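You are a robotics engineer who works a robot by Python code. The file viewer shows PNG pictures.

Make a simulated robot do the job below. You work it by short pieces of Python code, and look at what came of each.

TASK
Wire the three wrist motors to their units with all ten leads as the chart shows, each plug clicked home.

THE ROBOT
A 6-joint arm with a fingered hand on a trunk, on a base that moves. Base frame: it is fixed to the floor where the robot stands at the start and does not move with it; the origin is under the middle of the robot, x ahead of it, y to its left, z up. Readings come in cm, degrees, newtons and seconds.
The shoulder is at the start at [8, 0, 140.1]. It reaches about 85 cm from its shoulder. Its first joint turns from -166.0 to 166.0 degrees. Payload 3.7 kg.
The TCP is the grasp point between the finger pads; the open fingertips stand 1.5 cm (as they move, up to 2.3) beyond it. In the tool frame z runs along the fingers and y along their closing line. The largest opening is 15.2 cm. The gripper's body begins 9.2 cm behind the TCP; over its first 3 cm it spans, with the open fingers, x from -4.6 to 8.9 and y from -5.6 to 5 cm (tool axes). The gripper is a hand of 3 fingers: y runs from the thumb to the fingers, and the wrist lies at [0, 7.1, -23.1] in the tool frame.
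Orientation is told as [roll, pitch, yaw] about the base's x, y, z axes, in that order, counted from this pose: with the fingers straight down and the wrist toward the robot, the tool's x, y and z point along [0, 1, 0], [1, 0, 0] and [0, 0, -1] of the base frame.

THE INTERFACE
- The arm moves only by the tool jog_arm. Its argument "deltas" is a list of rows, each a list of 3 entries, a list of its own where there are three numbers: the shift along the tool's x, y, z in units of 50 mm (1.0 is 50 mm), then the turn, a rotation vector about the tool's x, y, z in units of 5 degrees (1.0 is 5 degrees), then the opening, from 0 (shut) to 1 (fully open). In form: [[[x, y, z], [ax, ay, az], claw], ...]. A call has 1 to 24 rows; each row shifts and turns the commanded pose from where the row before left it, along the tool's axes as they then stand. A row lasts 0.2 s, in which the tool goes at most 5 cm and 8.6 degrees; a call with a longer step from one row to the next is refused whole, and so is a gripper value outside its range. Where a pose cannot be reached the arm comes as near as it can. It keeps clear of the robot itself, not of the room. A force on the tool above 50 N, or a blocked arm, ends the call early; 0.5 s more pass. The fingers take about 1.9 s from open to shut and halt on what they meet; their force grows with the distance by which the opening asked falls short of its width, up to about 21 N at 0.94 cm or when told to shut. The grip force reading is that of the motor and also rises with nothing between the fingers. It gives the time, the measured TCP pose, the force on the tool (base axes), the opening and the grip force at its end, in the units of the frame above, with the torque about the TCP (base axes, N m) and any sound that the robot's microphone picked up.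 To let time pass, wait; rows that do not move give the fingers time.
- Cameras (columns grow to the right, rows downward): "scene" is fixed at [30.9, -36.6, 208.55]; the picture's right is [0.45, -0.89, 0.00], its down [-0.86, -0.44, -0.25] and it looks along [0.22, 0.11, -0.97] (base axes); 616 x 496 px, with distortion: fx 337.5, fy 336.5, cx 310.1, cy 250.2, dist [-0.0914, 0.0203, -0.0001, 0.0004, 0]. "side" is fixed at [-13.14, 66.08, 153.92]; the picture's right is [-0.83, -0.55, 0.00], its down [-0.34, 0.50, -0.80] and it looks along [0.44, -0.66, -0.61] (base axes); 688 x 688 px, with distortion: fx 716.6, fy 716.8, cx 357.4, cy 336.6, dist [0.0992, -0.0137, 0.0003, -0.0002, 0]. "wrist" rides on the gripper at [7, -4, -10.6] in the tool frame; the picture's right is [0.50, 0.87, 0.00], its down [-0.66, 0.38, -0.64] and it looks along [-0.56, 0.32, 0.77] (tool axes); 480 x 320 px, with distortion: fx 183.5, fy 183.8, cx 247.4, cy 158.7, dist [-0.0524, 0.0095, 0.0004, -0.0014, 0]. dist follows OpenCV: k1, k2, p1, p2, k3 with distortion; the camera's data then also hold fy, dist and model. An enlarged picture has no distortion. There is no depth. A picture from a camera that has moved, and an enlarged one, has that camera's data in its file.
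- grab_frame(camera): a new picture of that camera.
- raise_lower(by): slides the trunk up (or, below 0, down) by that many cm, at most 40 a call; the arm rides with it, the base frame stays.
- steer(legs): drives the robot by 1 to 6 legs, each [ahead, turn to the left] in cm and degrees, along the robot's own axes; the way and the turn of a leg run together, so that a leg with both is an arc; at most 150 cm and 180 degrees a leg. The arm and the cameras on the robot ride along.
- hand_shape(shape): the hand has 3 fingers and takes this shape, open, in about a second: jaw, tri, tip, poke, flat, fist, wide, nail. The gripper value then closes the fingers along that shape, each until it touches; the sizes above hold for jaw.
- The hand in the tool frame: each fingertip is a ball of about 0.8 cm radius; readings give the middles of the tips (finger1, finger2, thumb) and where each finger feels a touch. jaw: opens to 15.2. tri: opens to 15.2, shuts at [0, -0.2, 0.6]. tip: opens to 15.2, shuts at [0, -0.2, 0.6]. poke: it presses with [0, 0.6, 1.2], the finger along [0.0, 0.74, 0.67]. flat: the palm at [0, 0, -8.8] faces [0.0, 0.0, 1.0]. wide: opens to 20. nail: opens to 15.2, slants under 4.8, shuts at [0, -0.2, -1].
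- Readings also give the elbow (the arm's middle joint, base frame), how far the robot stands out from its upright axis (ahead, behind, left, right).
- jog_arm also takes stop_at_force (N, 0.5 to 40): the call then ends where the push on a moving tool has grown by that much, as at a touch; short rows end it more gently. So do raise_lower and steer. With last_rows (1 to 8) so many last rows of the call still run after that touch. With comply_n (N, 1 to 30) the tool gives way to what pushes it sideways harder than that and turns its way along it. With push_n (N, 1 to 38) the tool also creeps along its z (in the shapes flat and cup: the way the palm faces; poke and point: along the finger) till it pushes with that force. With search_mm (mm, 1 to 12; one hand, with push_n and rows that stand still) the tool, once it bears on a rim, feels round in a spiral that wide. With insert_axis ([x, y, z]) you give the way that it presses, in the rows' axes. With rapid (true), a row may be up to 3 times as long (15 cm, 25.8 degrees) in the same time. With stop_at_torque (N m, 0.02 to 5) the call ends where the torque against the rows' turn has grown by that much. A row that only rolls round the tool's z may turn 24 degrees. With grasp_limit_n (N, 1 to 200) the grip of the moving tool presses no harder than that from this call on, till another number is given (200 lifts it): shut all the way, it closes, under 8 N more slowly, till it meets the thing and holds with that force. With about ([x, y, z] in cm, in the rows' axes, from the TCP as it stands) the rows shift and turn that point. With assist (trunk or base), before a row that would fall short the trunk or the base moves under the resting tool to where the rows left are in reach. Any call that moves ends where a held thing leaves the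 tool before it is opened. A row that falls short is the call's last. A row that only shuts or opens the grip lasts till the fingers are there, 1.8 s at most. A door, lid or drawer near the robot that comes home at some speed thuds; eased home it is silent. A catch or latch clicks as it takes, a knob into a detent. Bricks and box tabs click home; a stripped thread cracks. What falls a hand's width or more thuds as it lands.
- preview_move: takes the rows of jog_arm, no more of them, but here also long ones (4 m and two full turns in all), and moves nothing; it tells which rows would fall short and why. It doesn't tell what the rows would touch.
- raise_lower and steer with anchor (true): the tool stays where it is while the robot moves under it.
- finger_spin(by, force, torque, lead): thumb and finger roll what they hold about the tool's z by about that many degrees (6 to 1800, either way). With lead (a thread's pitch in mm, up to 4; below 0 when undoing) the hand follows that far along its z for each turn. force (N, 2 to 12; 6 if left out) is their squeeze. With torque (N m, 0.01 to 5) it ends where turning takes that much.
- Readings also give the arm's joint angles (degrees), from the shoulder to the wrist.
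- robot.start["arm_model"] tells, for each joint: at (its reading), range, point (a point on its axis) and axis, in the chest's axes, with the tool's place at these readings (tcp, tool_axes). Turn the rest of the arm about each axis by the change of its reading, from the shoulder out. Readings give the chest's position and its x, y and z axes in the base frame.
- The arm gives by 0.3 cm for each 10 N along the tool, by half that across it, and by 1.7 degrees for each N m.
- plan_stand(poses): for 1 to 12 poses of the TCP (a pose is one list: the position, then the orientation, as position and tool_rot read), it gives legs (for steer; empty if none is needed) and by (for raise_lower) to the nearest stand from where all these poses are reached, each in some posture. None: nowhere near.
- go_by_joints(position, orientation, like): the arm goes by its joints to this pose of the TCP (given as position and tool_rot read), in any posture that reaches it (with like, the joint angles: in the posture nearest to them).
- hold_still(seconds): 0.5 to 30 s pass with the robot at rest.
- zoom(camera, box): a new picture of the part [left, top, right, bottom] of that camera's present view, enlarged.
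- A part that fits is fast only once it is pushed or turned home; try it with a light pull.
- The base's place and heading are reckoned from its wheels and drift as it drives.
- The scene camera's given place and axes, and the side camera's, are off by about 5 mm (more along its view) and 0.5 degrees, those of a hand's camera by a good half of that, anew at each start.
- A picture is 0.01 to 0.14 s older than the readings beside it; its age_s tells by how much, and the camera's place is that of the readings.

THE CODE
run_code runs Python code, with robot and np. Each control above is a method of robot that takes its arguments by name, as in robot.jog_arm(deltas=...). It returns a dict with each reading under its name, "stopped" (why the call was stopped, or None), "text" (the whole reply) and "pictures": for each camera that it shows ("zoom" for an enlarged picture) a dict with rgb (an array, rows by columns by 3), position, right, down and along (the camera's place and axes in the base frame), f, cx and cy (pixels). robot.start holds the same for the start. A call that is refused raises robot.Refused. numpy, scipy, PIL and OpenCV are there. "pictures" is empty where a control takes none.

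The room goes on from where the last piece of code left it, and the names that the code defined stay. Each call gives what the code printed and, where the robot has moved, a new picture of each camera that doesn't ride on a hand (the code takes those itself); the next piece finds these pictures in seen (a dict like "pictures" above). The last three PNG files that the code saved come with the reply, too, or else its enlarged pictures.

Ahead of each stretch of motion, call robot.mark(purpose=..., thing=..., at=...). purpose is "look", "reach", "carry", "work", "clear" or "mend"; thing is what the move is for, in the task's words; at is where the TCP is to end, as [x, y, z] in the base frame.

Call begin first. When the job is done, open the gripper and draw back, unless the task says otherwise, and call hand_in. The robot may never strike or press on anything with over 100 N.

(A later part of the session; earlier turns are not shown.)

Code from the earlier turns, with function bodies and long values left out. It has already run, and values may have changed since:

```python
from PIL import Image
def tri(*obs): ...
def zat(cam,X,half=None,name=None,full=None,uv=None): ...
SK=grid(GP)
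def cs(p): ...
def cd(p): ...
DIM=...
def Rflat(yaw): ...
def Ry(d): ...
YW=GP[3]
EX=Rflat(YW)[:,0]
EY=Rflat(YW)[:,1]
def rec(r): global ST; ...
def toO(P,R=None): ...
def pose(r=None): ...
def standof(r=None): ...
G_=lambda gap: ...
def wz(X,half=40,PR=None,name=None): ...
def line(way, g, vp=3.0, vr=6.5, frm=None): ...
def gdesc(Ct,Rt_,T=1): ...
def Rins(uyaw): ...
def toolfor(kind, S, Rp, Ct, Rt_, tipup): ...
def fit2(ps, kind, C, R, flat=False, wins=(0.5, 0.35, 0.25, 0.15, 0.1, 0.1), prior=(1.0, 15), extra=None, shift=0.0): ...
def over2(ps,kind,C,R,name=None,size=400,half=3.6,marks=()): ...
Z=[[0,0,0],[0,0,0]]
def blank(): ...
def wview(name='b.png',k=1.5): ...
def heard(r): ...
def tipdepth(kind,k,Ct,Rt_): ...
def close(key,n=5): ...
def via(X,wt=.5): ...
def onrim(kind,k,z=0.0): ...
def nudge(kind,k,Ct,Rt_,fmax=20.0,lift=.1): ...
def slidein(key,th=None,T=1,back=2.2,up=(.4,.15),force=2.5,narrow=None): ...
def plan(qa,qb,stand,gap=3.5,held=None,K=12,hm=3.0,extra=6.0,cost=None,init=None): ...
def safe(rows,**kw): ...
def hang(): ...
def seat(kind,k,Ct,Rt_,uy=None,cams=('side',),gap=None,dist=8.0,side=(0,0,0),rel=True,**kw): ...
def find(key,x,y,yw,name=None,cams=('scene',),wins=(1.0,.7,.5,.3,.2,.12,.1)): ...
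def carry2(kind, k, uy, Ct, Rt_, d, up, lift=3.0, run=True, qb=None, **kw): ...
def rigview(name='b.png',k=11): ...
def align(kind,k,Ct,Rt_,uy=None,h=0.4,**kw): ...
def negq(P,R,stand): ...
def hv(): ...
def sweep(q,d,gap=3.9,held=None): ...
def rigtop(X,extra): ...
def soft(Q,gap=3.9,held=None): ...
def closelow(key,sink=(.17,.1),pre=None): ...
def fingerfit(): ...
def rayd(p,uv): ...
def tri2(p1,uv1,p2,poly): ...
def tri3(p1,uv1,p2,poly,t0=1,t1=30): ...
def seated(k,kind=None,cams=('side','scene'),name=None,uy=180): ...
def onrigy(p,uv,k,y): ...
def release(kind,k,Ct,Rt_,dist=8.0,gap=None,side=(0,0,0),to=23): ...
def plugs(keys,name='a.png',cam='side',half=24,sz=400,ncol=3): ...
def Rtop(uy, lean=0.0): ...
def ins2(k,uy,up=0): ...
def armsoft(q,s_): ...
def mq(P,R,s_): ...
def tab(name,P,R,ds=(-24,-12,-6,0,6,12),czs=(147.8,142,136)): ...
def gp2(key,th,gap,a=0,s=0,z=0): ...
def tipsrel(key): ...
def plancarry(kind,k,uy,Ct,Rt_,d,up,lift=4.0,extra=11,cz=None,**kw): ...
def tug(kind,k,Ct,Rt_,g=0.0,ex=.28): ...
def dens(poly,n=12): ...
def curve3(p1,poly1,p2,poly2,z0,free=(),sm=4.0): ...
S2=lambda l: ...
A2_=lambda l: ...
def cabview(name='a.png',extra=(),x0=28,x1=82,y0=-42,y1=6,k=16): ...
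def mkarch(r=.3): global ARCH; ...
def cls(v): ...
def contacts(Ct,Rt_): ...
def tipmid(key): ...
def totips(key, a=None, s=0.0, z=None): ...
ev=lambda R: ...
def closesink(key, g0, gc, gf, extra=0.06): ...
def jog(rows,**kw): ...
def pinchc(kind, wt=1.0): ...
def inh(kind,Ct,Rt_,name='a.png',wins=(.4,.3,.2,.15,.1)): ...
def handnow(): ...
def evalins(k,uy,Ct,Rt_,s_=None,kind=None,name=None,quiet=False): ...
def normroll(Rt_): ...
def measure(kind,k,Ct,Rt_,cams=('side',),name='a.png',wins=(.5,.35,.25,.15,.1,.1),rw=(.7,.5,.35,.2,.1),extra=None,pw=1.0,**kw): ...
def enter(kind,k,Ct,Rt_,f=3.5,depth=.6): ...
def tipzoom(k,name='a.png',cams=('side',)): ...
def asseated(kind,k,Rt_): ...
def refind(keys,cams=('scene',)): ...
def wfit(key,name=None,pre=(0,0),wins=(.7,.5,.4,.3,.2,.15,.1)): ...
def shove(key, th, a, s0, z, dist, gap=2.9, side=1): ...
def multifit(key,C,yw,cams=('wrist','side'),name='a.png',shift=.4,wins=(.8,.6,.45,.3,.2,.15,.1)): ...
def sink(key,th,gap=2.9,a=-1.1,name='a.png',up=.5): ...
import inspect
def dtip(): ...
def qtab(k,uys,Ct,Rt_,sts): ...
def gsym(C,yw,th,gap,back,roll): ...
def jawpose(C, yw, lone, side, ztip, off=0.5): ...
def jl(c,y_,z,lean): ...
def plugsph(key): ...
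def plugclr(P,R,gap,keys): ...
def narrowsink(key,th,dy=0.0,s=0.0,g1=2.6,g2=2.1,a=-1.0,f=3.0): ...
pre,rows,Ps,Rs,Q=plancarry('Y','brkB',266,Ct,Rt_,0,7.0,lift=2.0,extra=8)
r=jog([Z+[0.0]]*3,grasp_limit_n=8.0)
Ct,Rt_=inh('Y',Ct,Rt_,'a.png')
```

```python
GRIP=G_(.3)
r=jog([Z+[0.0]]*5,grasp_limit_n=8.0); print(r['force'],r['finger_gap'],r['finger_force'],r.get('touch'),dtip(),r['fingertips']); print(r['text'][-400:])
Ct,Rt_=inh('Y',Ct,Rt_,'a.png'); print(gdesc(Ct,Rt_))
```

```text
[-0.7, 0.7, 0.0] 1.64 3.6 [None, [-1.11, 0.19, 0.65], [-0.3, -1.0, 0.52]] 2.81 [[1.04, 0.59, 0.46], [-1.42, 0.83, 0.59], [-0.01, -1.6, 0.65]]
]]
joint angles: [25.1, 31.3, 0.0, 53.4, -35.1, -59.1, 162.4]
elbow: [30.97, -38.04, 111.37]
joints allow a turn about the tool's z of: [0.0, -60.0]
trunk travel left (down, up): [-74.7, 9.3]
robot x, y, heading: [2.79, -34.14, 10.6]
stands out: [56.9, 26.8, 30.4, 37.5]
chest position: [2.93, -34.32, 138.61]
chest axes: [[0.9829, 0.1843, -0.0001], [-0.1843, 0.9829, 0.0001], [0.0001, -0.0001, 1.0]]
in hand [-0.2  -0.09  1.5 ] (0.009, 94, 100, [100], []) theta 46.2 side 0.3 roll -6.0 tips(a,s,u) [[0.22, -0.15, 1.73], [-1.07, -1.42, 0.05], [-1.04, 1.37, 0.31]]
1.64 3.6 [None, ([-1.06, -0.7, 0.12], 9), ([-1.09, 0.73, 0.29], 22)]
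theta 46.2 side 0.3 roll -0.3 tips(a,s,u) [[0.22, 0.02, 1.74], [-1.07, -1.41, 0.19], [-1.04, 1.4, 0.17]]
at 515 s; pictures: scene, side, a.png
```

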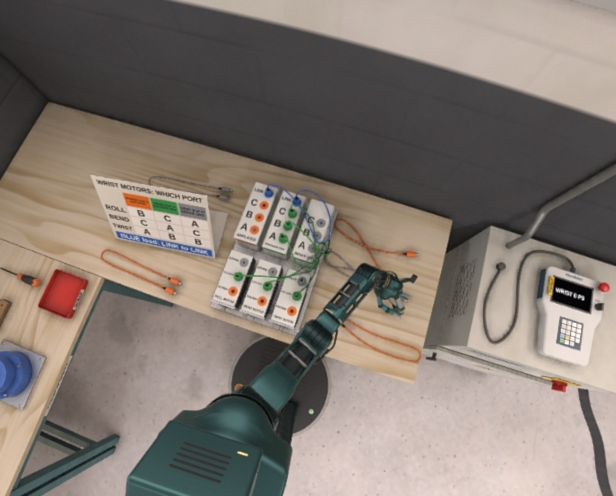

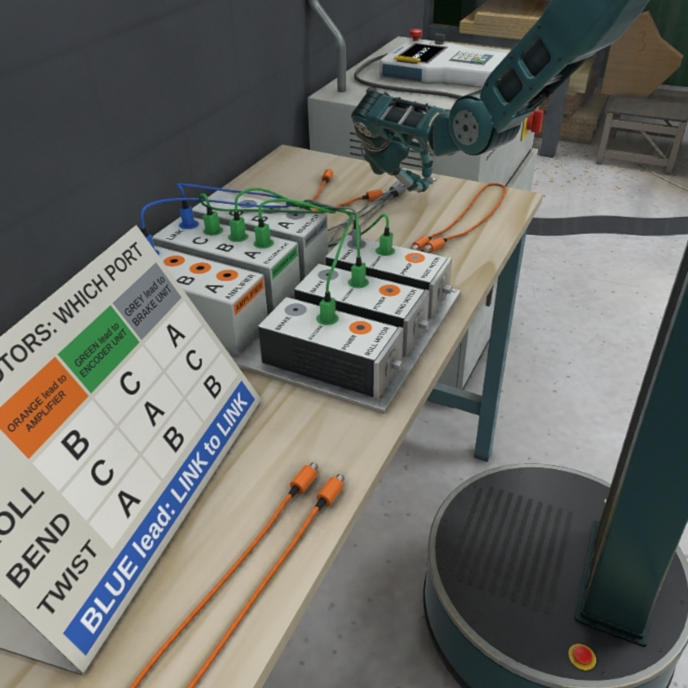

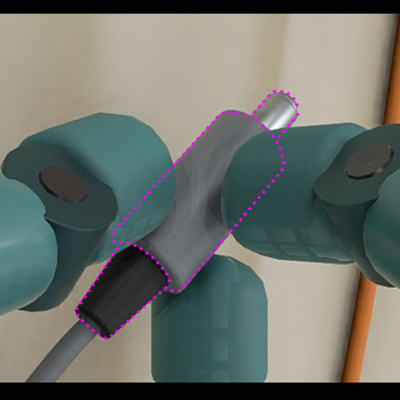

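```python
r=jog([Z+[0.0]]*3,grasp_limit_n=12.0); print(r['force'],r['finger_gap'],r['finger_force'],r.get('touch'),dtip(),r['fingertips'])
Ct,Rt_=inh('Y',Ct,Rt_,'a.png'); print(gdesc(Ct,Rt_))
```

```text
[-0.1, 0.4, 0.0] 1.56 5.5 [None, [-0.98, 0.21, 0.62], [-0.32, -1.08, 0.58]] 2.64 [[0.82, 0.43, 0.31], [-1.29, 0.71, 0.66], [-0.01, -1.6, 0.65]]
in hand [-0.16 -0.14  1.53] (0.011, 91, 97, [97], []) theta 46.1 side -0.8 roll -7.9 tips(a,s,u) [[-0.09, -0.23, 1.64], [-1.03, -1.3, 0.02], [-1.03, 1.32, 0.36]]
1.56 5.5 [None, ([-1.04, -0.69, 0.25], 20), ([-1.1, 0.75, 0.21], 15)]
theta 46.1 side -0.8 roll 0.8 tips(a,s,u) [[-0.09, 0.02, 1.66], [-1.03, -1.28, 0.22], [-1.03, 1.36, 0.16]]
at 517 s; pictures: scene, side, a.png
```

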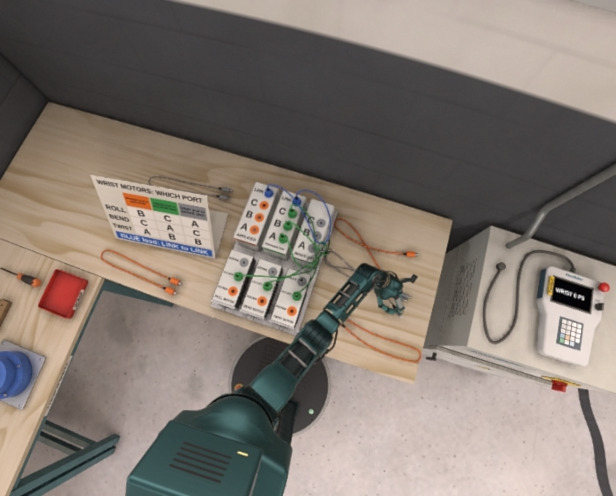

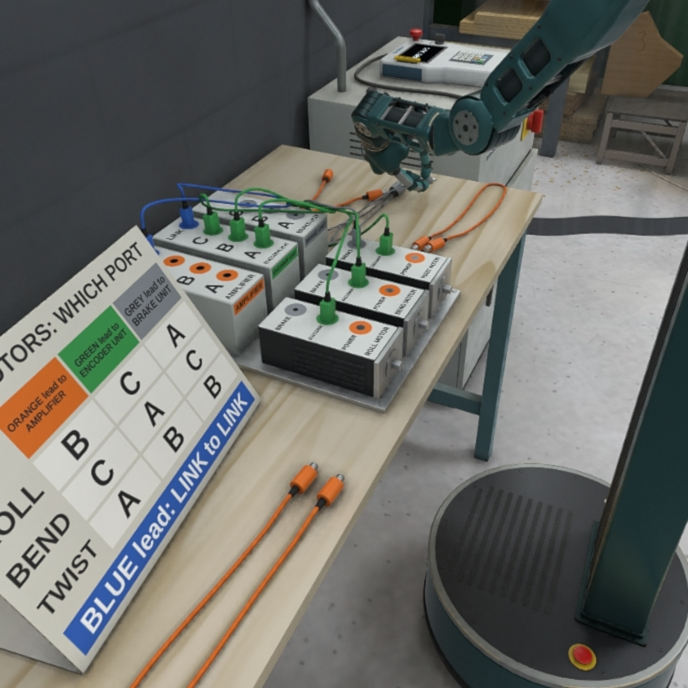

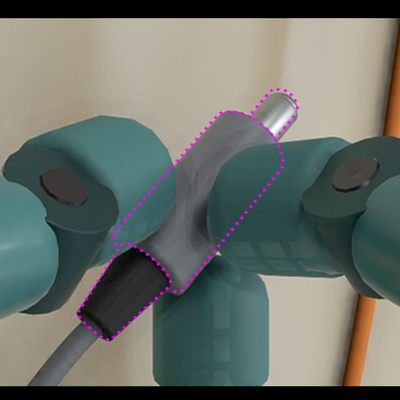

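```python
PAD=3.5
pre,rows,Ps,Rs,Q=plancarry('Y','brkB',266,Ct,Rt_,0,6.0,lift=0,extra=7,vp=2.4,vr=6)
PAD=2.0
r=safe(rows); print(r['force'],r['finger_gap'],r['finger_force'],dtip(),r.get('touch'))
wview('b.png',2)
if not r['stopped']: Ct,Rt_=inh('Y',Ct,Rt_,'a.png',wins=(.6,.45,.3,.2,.15,.1))
```

```text
rows 20 len 41 arm clr 14.4 hand clr 3.2 margin 9.9 zmax 103 q [ 25.  31.   0.  53. -35. -59. 162.] [ 23.  38.   0.  66.  66. -78. 150.]
[[  0  54 -60  88  63 -59  98  25  31  53 -35 -59 162  10  14  10  14]
 [  2  56 -57  89  65 -58  99  25  33  57 -25 -65 158  10  15  10  15]
 [  4  58 -54  90  66 -56 101  25  35  62 -12 -72 155  11  16  11  16]
 [  6  60 -51  92  68 -54 102  26  37  65   0 -77 152  12  14  12  14]
 [  8  61 -47  94  69 -52 104  27  38  68  11 -81 151  12  13  12  13]
 [ 10  63 -44  96  70 -50 105  28  39  69  23 -84 151  13  12  13  12]
 [ 12  64 -40  98  71 -48 106  29  40  69  35 -85 151  13  10  13  10]
 [ 14  64 -36 100  72 -44 108  29  40  69  46 -84 151  13   8  13   8]
 [ 16  65 -32 102  72 -41 108  27  40  68  55 -83 151  13   5  13   5]
 [ 18  65 -27 103  73 -37 108  25  39  67  62 -80 150  12   4  12   4]
 [ 20  65 -24 103  73 -34 108  23  38  66  66 -78 150  11   4  11   4]]
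[1.2, 0.0, -0.3] 1.57 5.5 2.71 [None, [-1.03, 0.21, 0.53], [-0.28, -1.15, 0.54]]
in hand [-0.11 -0.11  1.51] (0.011, 85, 95, [95], []) theta 43.1 side -1.3 roll 9.4 tips(a,s,u) [[-0.04, 0.26, 1.59], [-1.08, -1.27, 0.57], [-1.04, 1.37, -0.04]]
1.57 5.5 [None, ([-1.15, -0.71, 0.3], 23), ([-1.13, 0.84, 0.24], 16)]
at 521 s; pictures: scene, side, b.png, a.png
```

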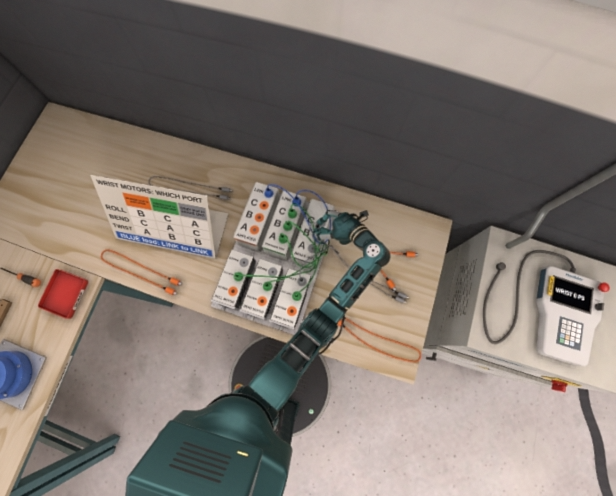

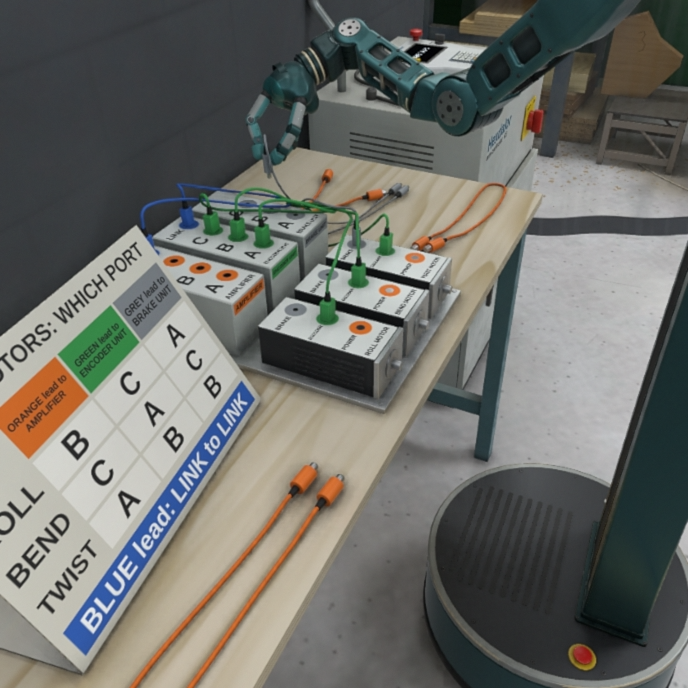

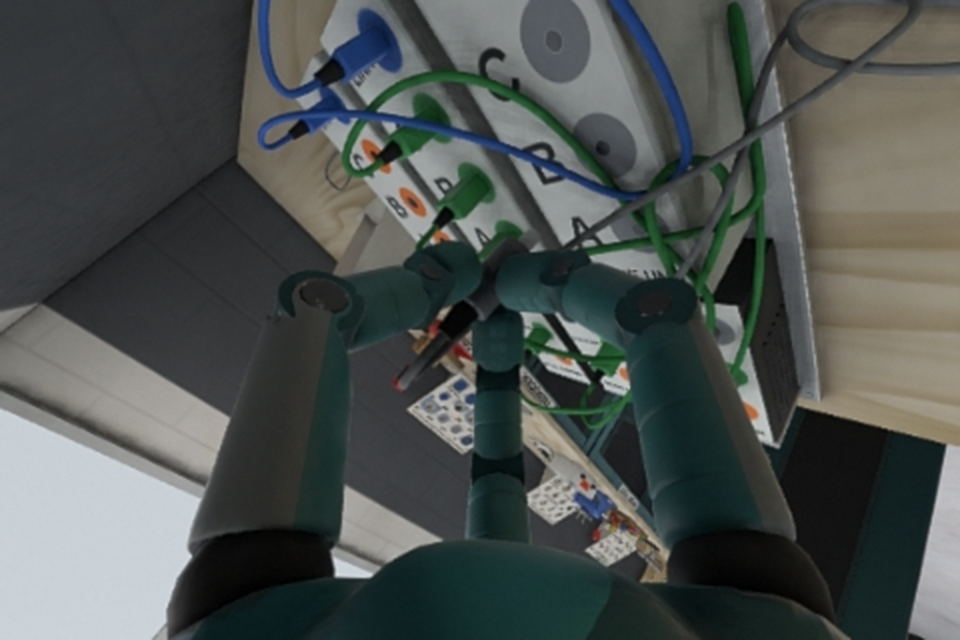

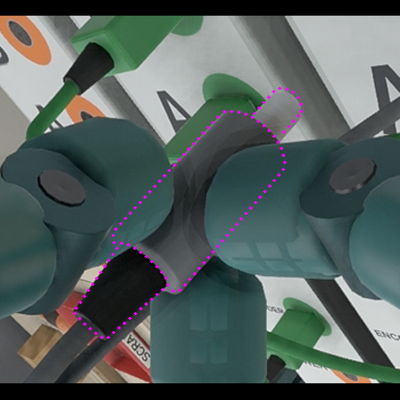

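```python
Ct,Rt_=measure('Y','brkB',Ct,Rt_,name='a.png')
zat('side',SK['brkB']+[0,0,5],half=60,name='b.png'); zat('scene',SK['brkB']+[0,-4,3],half=45,name='c.png')
```

```text
rings {'brkC': 61, 'brkB': 44, 'brkA': 26, 'encC': 53, 'encL': 60, 'encB': 58, 'encA': 30, 'twist_brake': 29, 'twist_enc': 27} res 0.006 seen-read [-0.04 -0.02 -0.09] rot [ 0.12  0.13 -0.42]
(0.015, 181, 204, [96, 108], [[0.0, 0.0]])
tip-socket (rig) [-0.12 -0.09  6.08] lean -0.2 -2.2 u yaw 85.9
theta 43.9 side -0.6 roll 0.6 tips(a,s,u) [[-0.08, 0.03, 1.63], [-1.09, -1.34, 0.37], [-1.08, 1.37, 0.17]] 5.5
at 521 s; pictures: a.png, b.png, c.png
```

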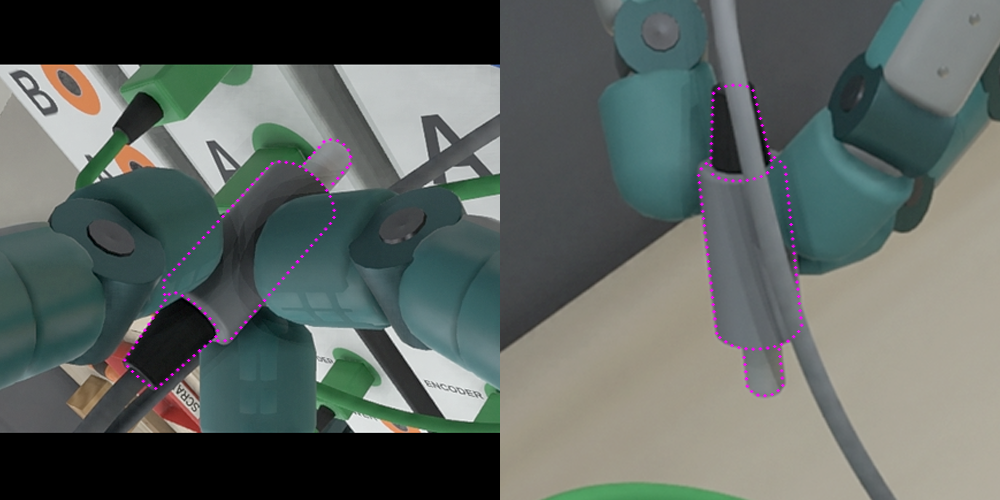

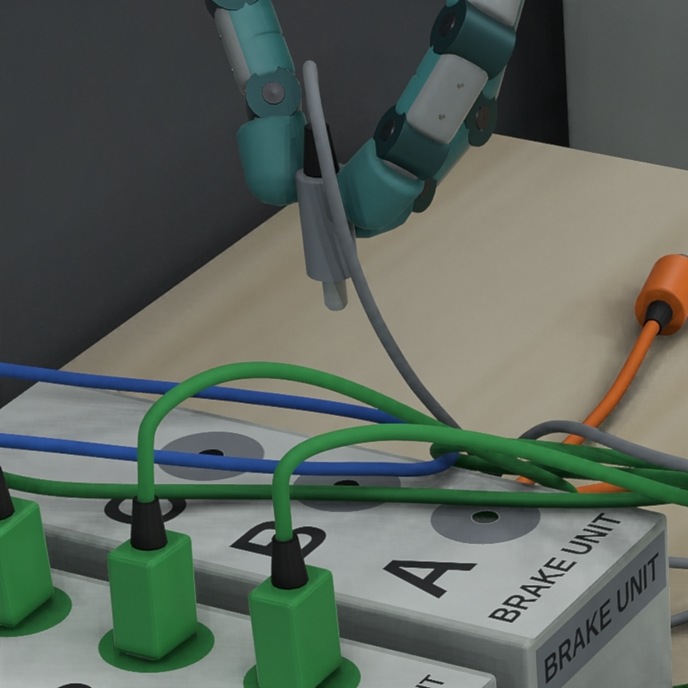

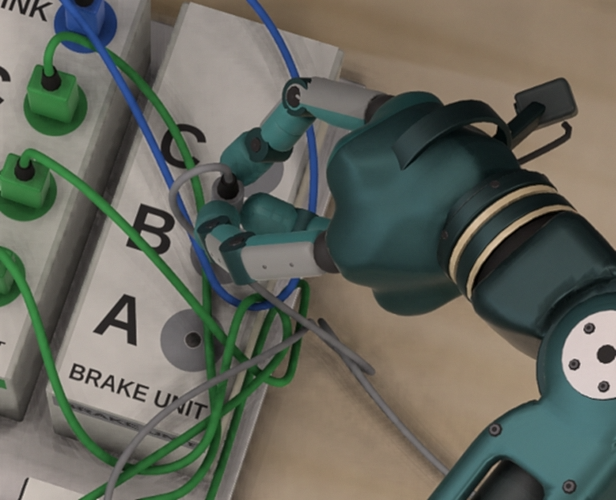

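```python
robot.mark(purpose='work',thing='grey lead',at=toO(toolfor('Y',SK['brkB'],Rins(YW+266),Ct,Rt_,-1.15)[0]).tolist())
r=jog(line([toolfor('Y',SK['brkB'],Rins(YW+266),Ct,Rt_,h) for h in (2.6,1.0)],0.0,vp=[1.2,.55],vr=3),stop_at_force=2.5); print(r['force'],dtip())
Ct,Rt_=measure('Y','brkB',Ct,Rt_,name='a.png',wins=(.35,.25,.15,.1,.1),rw=(.5,.3,.2,.1))
tipzoom('brkB','b.png'); wview('c.png',2)
```

```text
[-0.7, 0.3, -0.7] 2.71
rings {'brkC': 72, 'brkB': 21, 'encC': 52, 'encL': 60, 'encB': 31} res 0.004 seen-read [-0.08  0.04  0.01] rot [ 0.33  0.01 -0.41]
(0.02, 150, 194, [99, 95], [[0.0, 0.0]])
tip-socket (rig) [ 0.12 -0.08  0.99] lean -0.3 1.7 u yaw 86.3
theta 45.4 side -0.2 roll 0.2 tips(a,s,u) [[-0.04, -0.03, 1.57], [-1.01, -1.4, 0.27], [-1.01, 1.31, 0.09]] 5.3
at 524 s; pictures: scene, side, a.png, b.png, c.png
```

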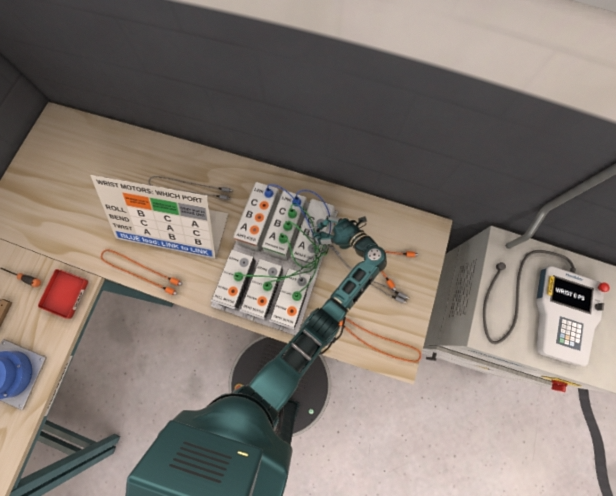

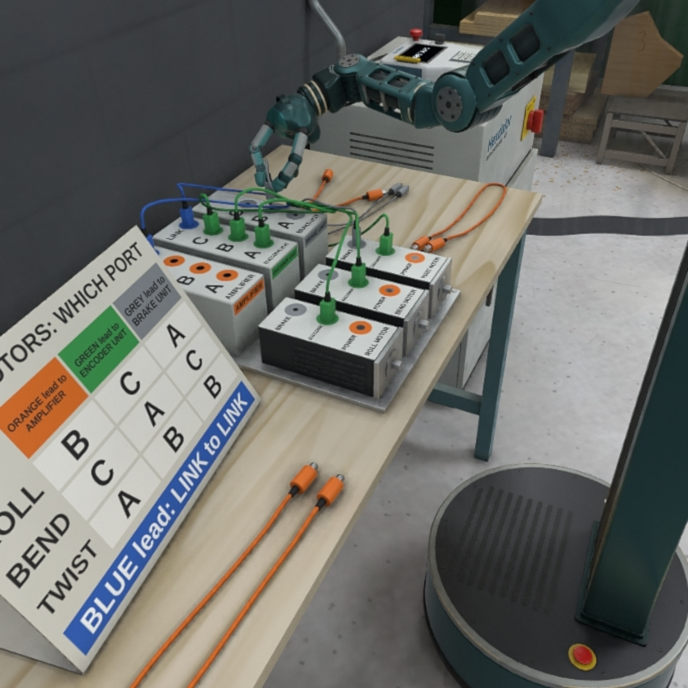

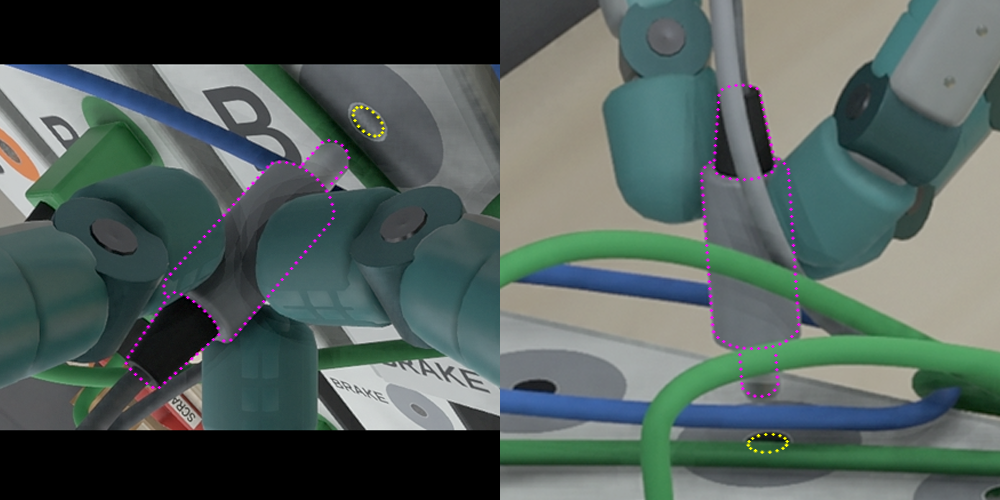

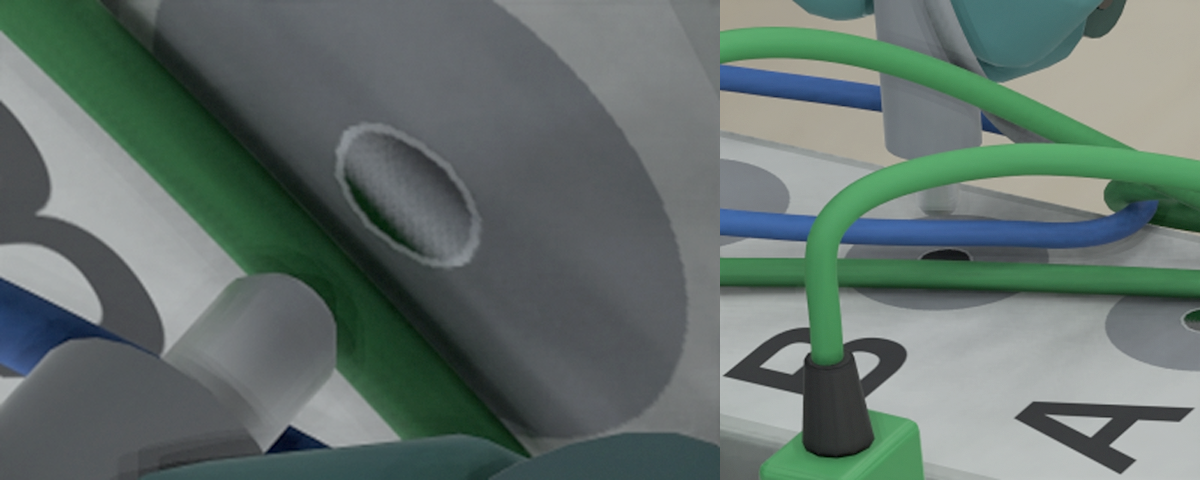

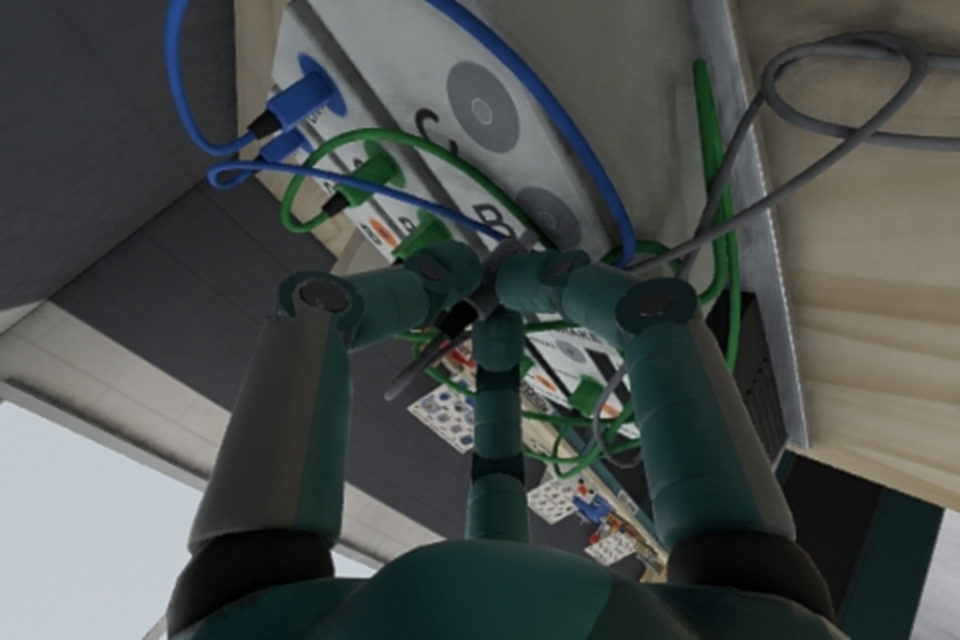

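```python
r=jog(line([toolfor('Y',SK['brkB'],Rins(YW+266),Ct,Rt_,.3)],0.0,vp=.35,vr=2)); print(tipdepth('Y','brkB',Ct,Rt_))
e=enter('Y','brkB',Ct,Rt_,f=3.0,depth=.7); print(dtip(),ST['finger_force'])
tipzoom('brkB','b.png')
```

```text
[-0.13  0.22  0.18]
STOPPED: stopped in row 9: the force on the tool changed by as much as was aske
entered [ 0.04 -0.23 -0.33] F [1.1, -0.1, 1.2] []
2.64 10.1
at 527 s; pictures: scene, side, b.png
```

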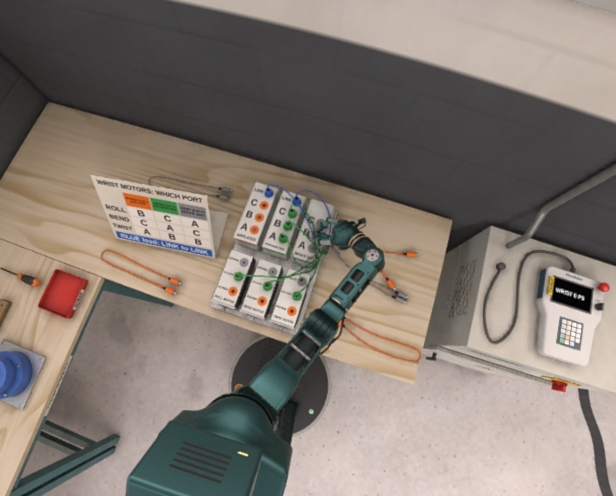

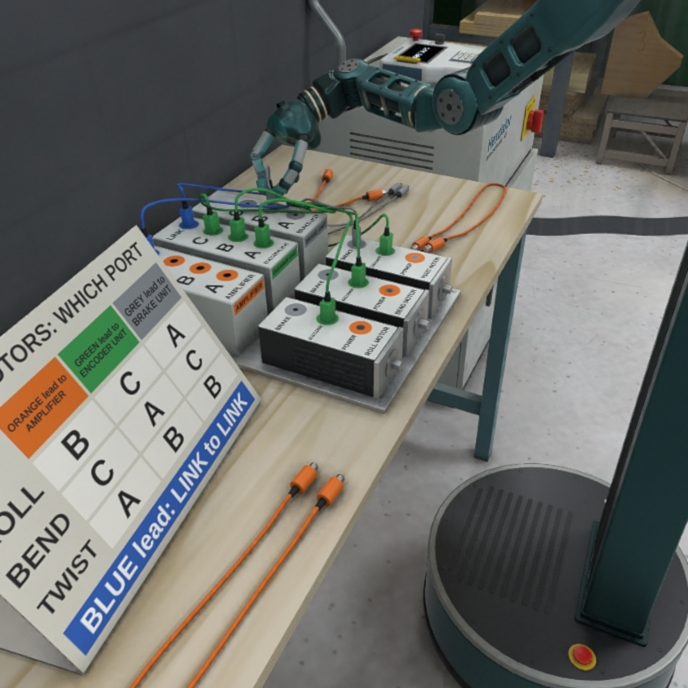

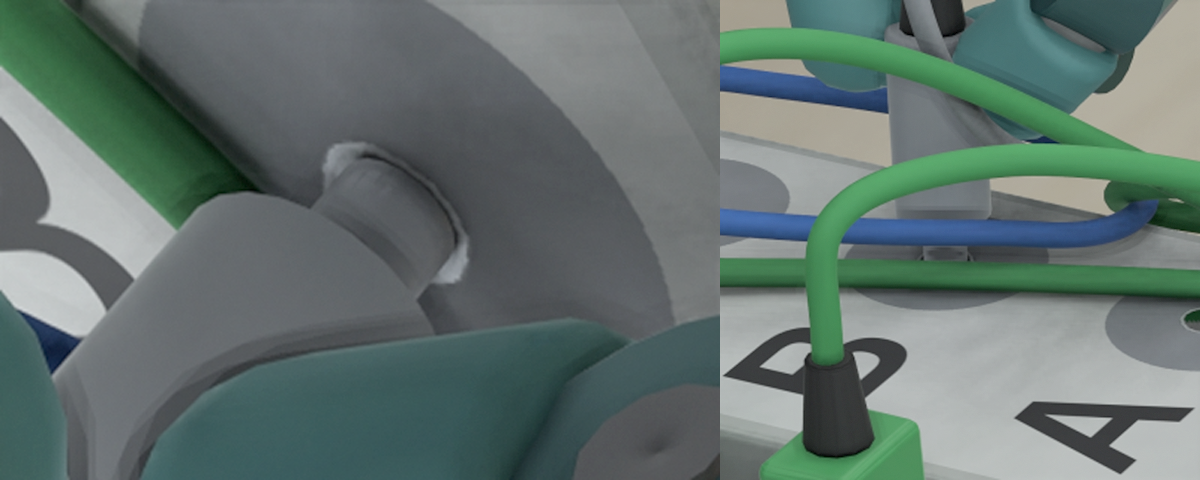

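```python
def pressround(kind,k,Ct,Rt_,lim=19,fmax=15,corr=.8,over=.75,toward=.1):
    e=tipdepth(kind,k,Ct,Rt_); P_,R_=pose(); u=(R_@Rt_)[:,2]*[1,1,0]; d=-(EX*e[0]+EY*e[1])*corr-u*toward
    P1=P_+d-[0,0,.15]
    rows=line([(P1,R_)],0.0,vp=.2)+[Z+[0.0]]
    r=jog(rows,grasp_limit_n=lim); print('sq',r['finger_force'],r['force'],dtip(),heard(r))
    dd=DIM[kind]['Lt']+e[2]-.15+over
    r=jog(line([(P1-[0,0,dd],R_)],0.0,vp=.14,frm=(P1,R_)),stop_at_force=fmax); print('pressed',tipdepth(kind,k,Ct,Rt_),'F',r['force'],r['finger_force'],dtip(),heard(r))
    return bool(heard(r))
ok=pressround('Y','brkB',Ct,Rt_)
tipzoom('brkB','b.png')
```

```text
sq 18.9 [1.4, -2.9, 3.3] 2.48 []
pressed [ 0.08  0.17 -1.54] F [0.9, -0.8, 4.9] 19.5 2.12 []
at 531 s; pictures: scene, side, b.png
```

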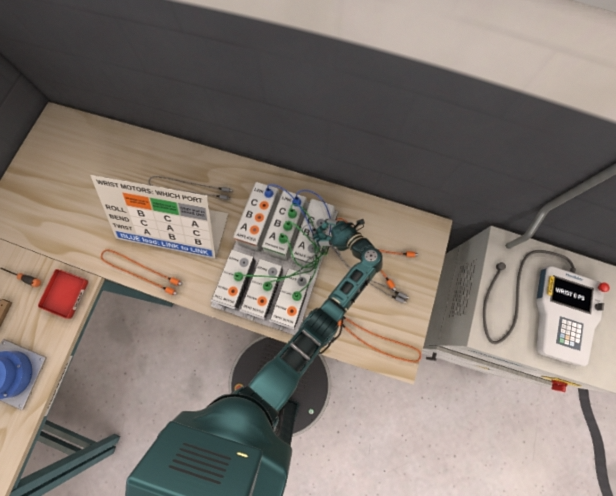

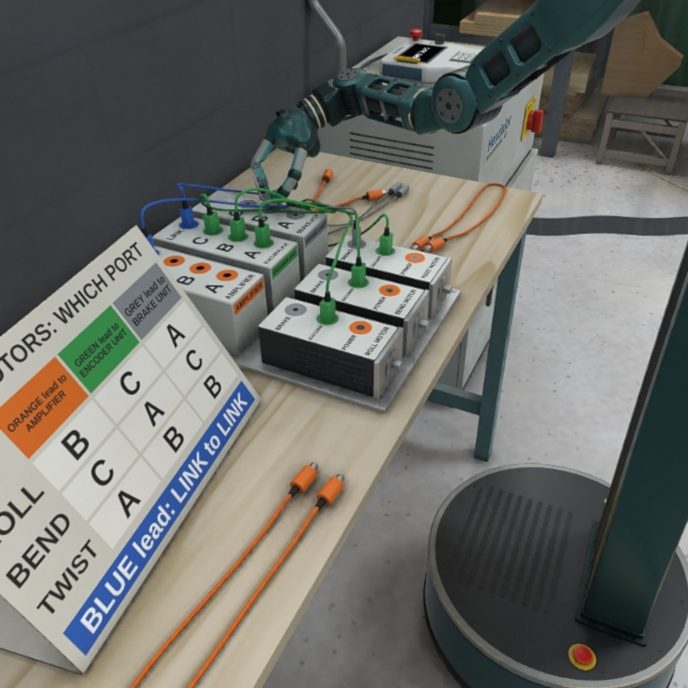

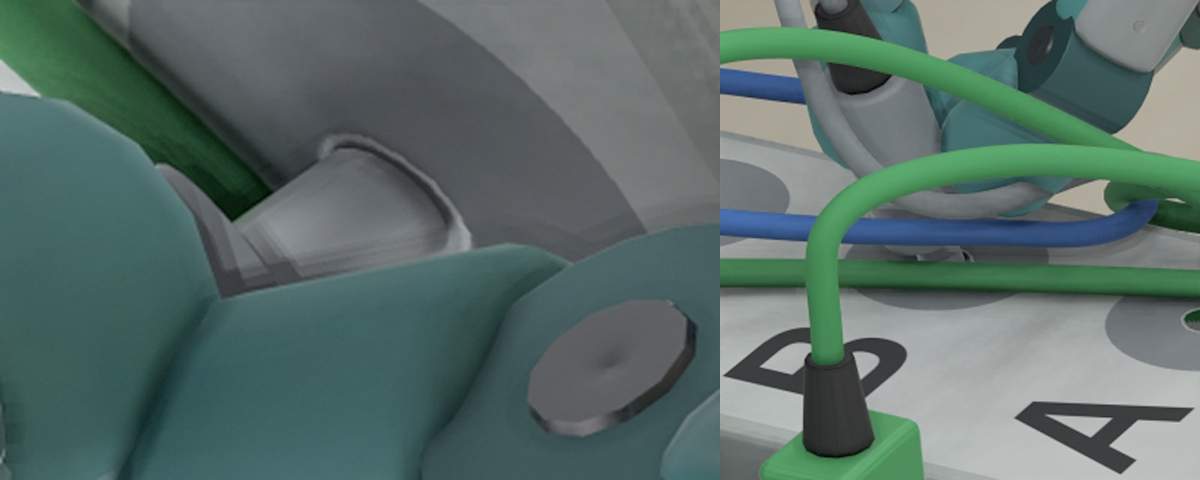

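```python
print(ST['touch'],ST['fingertips'],ST['force'],ST['moment'],ST['finger_gap'])
P_,R_=pose(); print('tips rel socket (rig)',((P_+np.array(ST['fingertips'])@R_.T-SK['brkB'])@Rflat(YW)).round(2))
for t in ST['touch']:
    if t is not None: print(((P_+R_@np.array(t)-SK['brkB'])@Rflat(YW)).round(2))
zat('side',SK['brkB']+[0,0,2.5],half=32,name='a.png'); zat('scene',SK['brkB']+[0,0,2],half=24,name='b.png')
p=wz(SK['brkB']+[0,0,2],half=80); Image.fromarray(p['rgb']).resize((960,640),Image.LANCZOS).save('c.png')
```

```text
[None, [-0.8, 0.11, 0.78], None] [[-0.05, -0.1, -0.26], [-1.14, 0.61, 0.3], [-0.02, -1.18, 0.53]] [0.9, -0.8, 4.9] [0.03, 0.0, 0.0] 1.38
tips rel socket (rig) [[-0.02 -1.08  2.37]
 [-1.13 -0.2   2.39]
 [ 0.99 -0.22  2.17]]
[-0.51  0.07  2.01]
at 531 s; pictures: a.png, b.png, c.png
```

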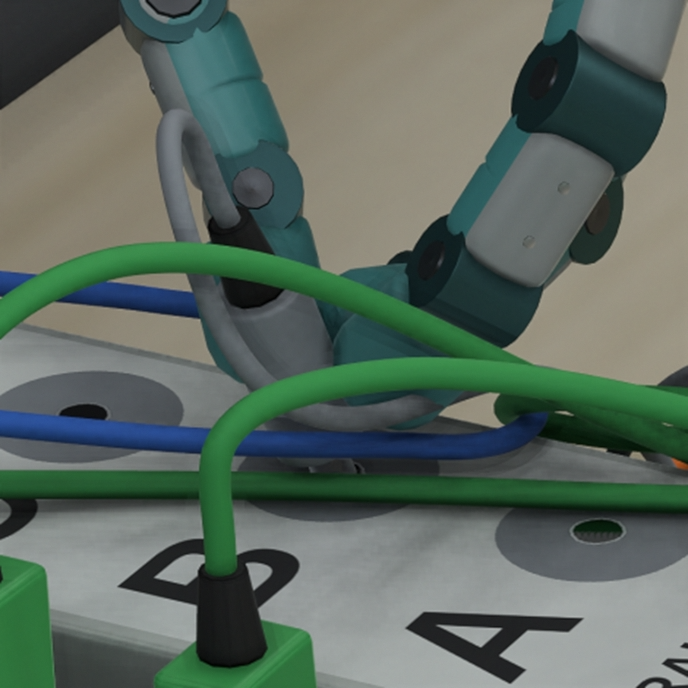

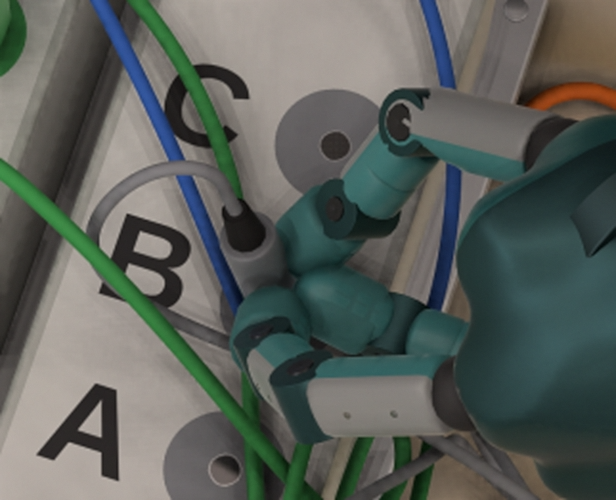

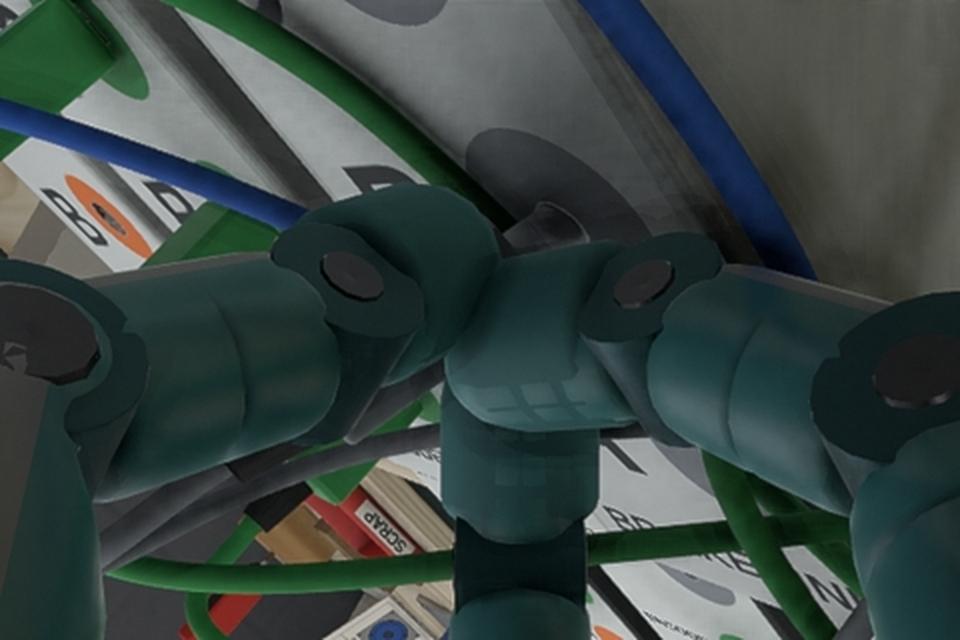

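```python
k='brkB'; D=DIM['Y']
psd=cd(zat('side',SK[k]+[0,0,2.5],half=32)); psc=cs(zat('scene',SK[k]+[0,0,2],half=24))
# boot top (where the lead leaves) and the middle of the body's top face, picked in the last pictures
for nm,us,uc in (('boot top',(226,218),(235,209)),('body top',(262,296),(248,240))):
    X=tri([psd,psc],[us,uc]) if True else None
    X=X[0] if isinstance(X,tuple) else X
    print(nm,((X-SK[k])@Rflat(YW)).round(2))
blank()
```

```text
Traceback (most recent call last):
  File "code234", line 6, in <module>
    X=tri([psd,psc],[us,uc]) if True else None
      ~~~^^^^^^^^^^^^^^^^^^^
  File "code4", line 21, in tri
    o,v=ray(p,uv); M=np.eye(3)-np.outer(v,v); A+=M;b+=M@o; rs.append((o,M))
        ~~~^^^^^^
  File "code4", line 9, in ray
    xy=cv2.undistortPointsIter(np.array([[uv]],float),Kof(p),d,None,None,(cv2.TERM_CRITERIA_COUNT|cv2.TERM_CRITERIA_EPS,50,1e-9))[0,0]
                               ~~~~~~~~^^^^^^^^^^^^^^
TypeError: float() argument must be a string or a real number, not 'dict'
at 531 s; pictures: 1185_zoom.png, 1186_zoom.png
```

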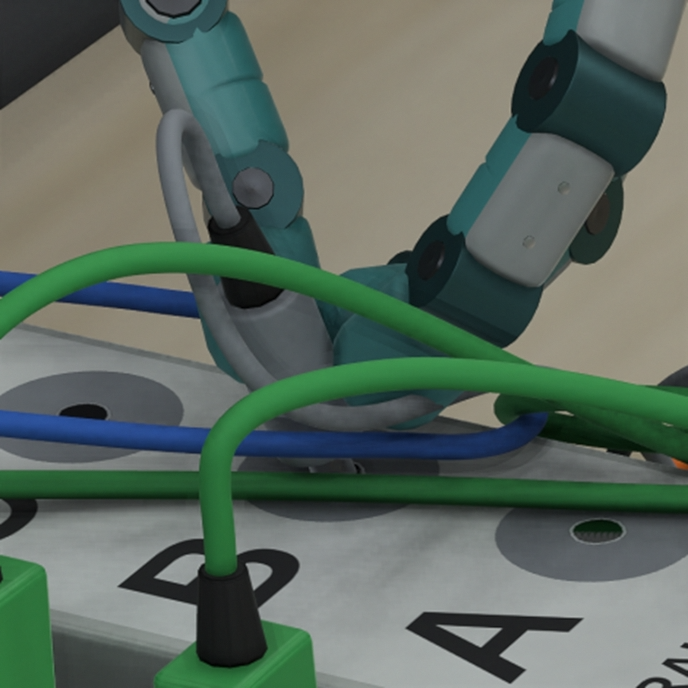

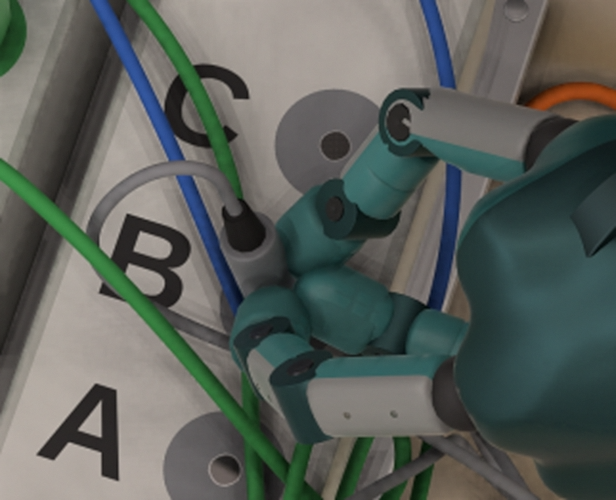

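```python
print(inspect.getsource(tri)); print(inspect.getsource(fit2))
def t2(us,uc,ps=None):
    X=tri(list(zip(ps or [psd,psc],[us,uc]))); return X
for nm,us,uc in (('boot top',(226,218),(235,209)),('body top',(262,296),(248,240)),('loop top',(176,118),(180,168)),('loop far',(178,215),(97,235))):
    X=t2(us,uc); e_=X[1] if isinstance(X,tuple) else None; X=X[0] if isinstance(X,tuple) else X
    print(nm,((X-SK[k])@Rflat(YW)).round(2),e_)
blank()
```

```text
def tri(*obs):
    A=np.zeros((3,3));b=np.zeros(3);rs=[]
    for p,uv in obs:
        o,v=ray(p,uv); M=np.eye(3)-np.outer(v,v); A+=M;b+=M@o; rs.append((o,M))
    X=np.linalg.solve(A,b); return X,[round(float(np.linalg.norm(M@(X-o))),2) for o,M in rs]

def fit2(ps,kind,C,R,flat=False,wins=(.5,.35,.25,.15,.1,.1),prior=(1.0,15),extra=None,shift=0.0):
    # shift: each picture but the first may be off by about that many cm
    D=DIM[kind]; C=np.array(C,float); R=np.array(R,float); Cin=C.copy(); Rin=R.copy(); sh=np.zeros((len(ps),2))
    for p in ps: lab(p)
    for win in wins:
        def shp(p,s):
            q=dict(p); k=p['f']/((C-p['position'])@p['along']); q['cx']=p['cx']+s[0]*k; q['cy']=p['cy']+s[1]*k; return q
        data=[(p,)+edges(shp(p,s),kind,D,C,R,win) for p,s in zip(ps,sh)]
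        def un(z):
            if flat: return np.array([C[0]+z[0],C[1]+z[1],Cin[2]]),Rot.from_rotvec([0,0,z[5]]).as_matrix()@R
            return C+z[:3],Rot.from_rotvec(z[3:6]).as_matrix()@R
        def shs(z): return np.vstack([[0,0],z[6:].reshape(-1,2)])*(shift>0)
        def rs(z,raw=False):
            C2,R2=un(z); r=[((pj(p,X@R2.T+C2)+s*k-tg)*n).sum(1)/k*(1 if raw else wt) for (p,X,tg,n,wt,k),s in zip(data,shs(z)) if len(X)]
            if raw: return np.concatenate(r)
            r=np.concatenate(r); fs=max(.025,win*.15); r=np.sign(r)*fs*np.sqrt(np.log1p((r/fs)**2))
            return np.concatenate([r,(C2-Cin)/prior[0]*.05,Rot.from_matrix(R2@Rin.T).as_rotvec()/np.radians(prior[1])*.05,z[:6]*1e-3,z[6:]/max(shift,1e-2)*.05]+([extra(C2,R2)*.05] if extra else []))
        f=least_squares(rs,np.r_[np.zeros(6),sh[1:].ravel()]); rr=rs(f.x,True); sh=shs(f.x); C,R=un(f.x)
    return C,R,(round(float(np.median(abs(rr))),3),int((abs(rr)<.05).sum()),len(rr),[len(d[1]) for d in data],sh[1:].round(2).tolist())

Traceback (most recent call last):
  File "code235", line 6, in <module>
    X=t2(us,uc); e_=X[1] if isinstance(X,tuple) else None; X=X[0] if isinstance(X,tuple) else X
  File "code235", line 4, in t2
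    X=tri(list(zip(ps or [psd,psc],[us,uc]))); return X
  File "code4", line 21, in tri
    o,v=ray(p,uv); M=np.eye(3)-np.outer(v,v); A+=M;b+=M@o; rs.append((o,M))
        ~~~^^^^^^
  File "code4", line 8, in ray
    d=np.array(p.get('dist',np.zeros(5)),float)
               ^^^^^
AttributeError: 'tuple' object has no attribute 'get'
at 531 s; pictures: none, as the robot has not moved
```

```python
def t2(us,uc,ps=None): return tri(*zip(ps or [psd,psc],[us,uc]))
rel=lambda X,k:((np.array(X)-SK[k])@Rflat(YW)).round(2)
pts={}
for nm,us,uc in (('boot top',(226,218),(235,209)),('body top',(262,296),(248,240)),('loop top',(176,118),(180,168))):
    X,e_=t2(us,uc); pts[nm]=X; print(nm,rel(X,k),e_)
a_=pts['body top']-pts['boot top']; a_=SK[k]-pts['boot top']; a_/=np.linalg.norm(a_); C=pts['boot top']+a_*3.0
u_=np.cross(a_,[1,0,0]); u_/=np.linalg.norm(u_); Rp=np.array([a_,np.cross(u_,a_),u_]).T
C2,R2,q=fit2([psd,psc],'Y',C,Rp,wins=(.3,.2,.15,.1),shift=.1); print(rel(C2,k),'tip',rel(C2+R2[:,0]*2.75,k),'up axis',(-R2[:,0]@Rflat(YW)).round(2),q); over2([psd,psc],'Y',C2,R2,'a.png',size=500,half=4)
for uy in (240,255,266,280,295):
    print(uy,[mq(SK[k]+[0,0,3],Rtop(uy,ln),standof()) for ln in (30,20,10,0,-10,-20)])
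```

```text
boot top [0.65 1.6  5.2 ] [0.04, 0.04]
body top [0.41 1.13 3.66] [0.03, 0.03]
loop top [0.47 3.09 7.62] [0.01, 0.01]
[0.3  0.85 2.31] tip [ 0.    0.18 -0.33] up axis [0.11 0.25 0.96] (0.02, 115, 155, [73, 82], [[0.02, 0.03]])
240 ['    --    ', '    --    ', '    --    ', '    --    ', '    --    ', '    --    ']
255 [' 14/ 14/ 8', ' 10/ 14/ 7', '  8/ 14/ 7', '  6/ 14/ 7', '  6/ 14/ 8', '  5/ 15/ 8']
266 [' 26/ 15/ 9', ' 22/ 15/ 8', ' 20/ 14/ 8', ' 18/ 14/ 7', ' 17/ 14/ 7', ' 17/ 14/ 8']
280 [' 33/ 18/11', ' 36/ 16/10', ' 34/ 15/ 9', ' 33/ 14/ 8', ' 32/ 14/ 7', ' 31/ 14/ 7']
295 ['    --    ', ' 27/ 19/13', ' 29/ 17/10', ' 29/ 15/ 8', ' 30/ 14/ 8', ' 33/ 13/ 7']
at 531 s; pictures: a.png
```

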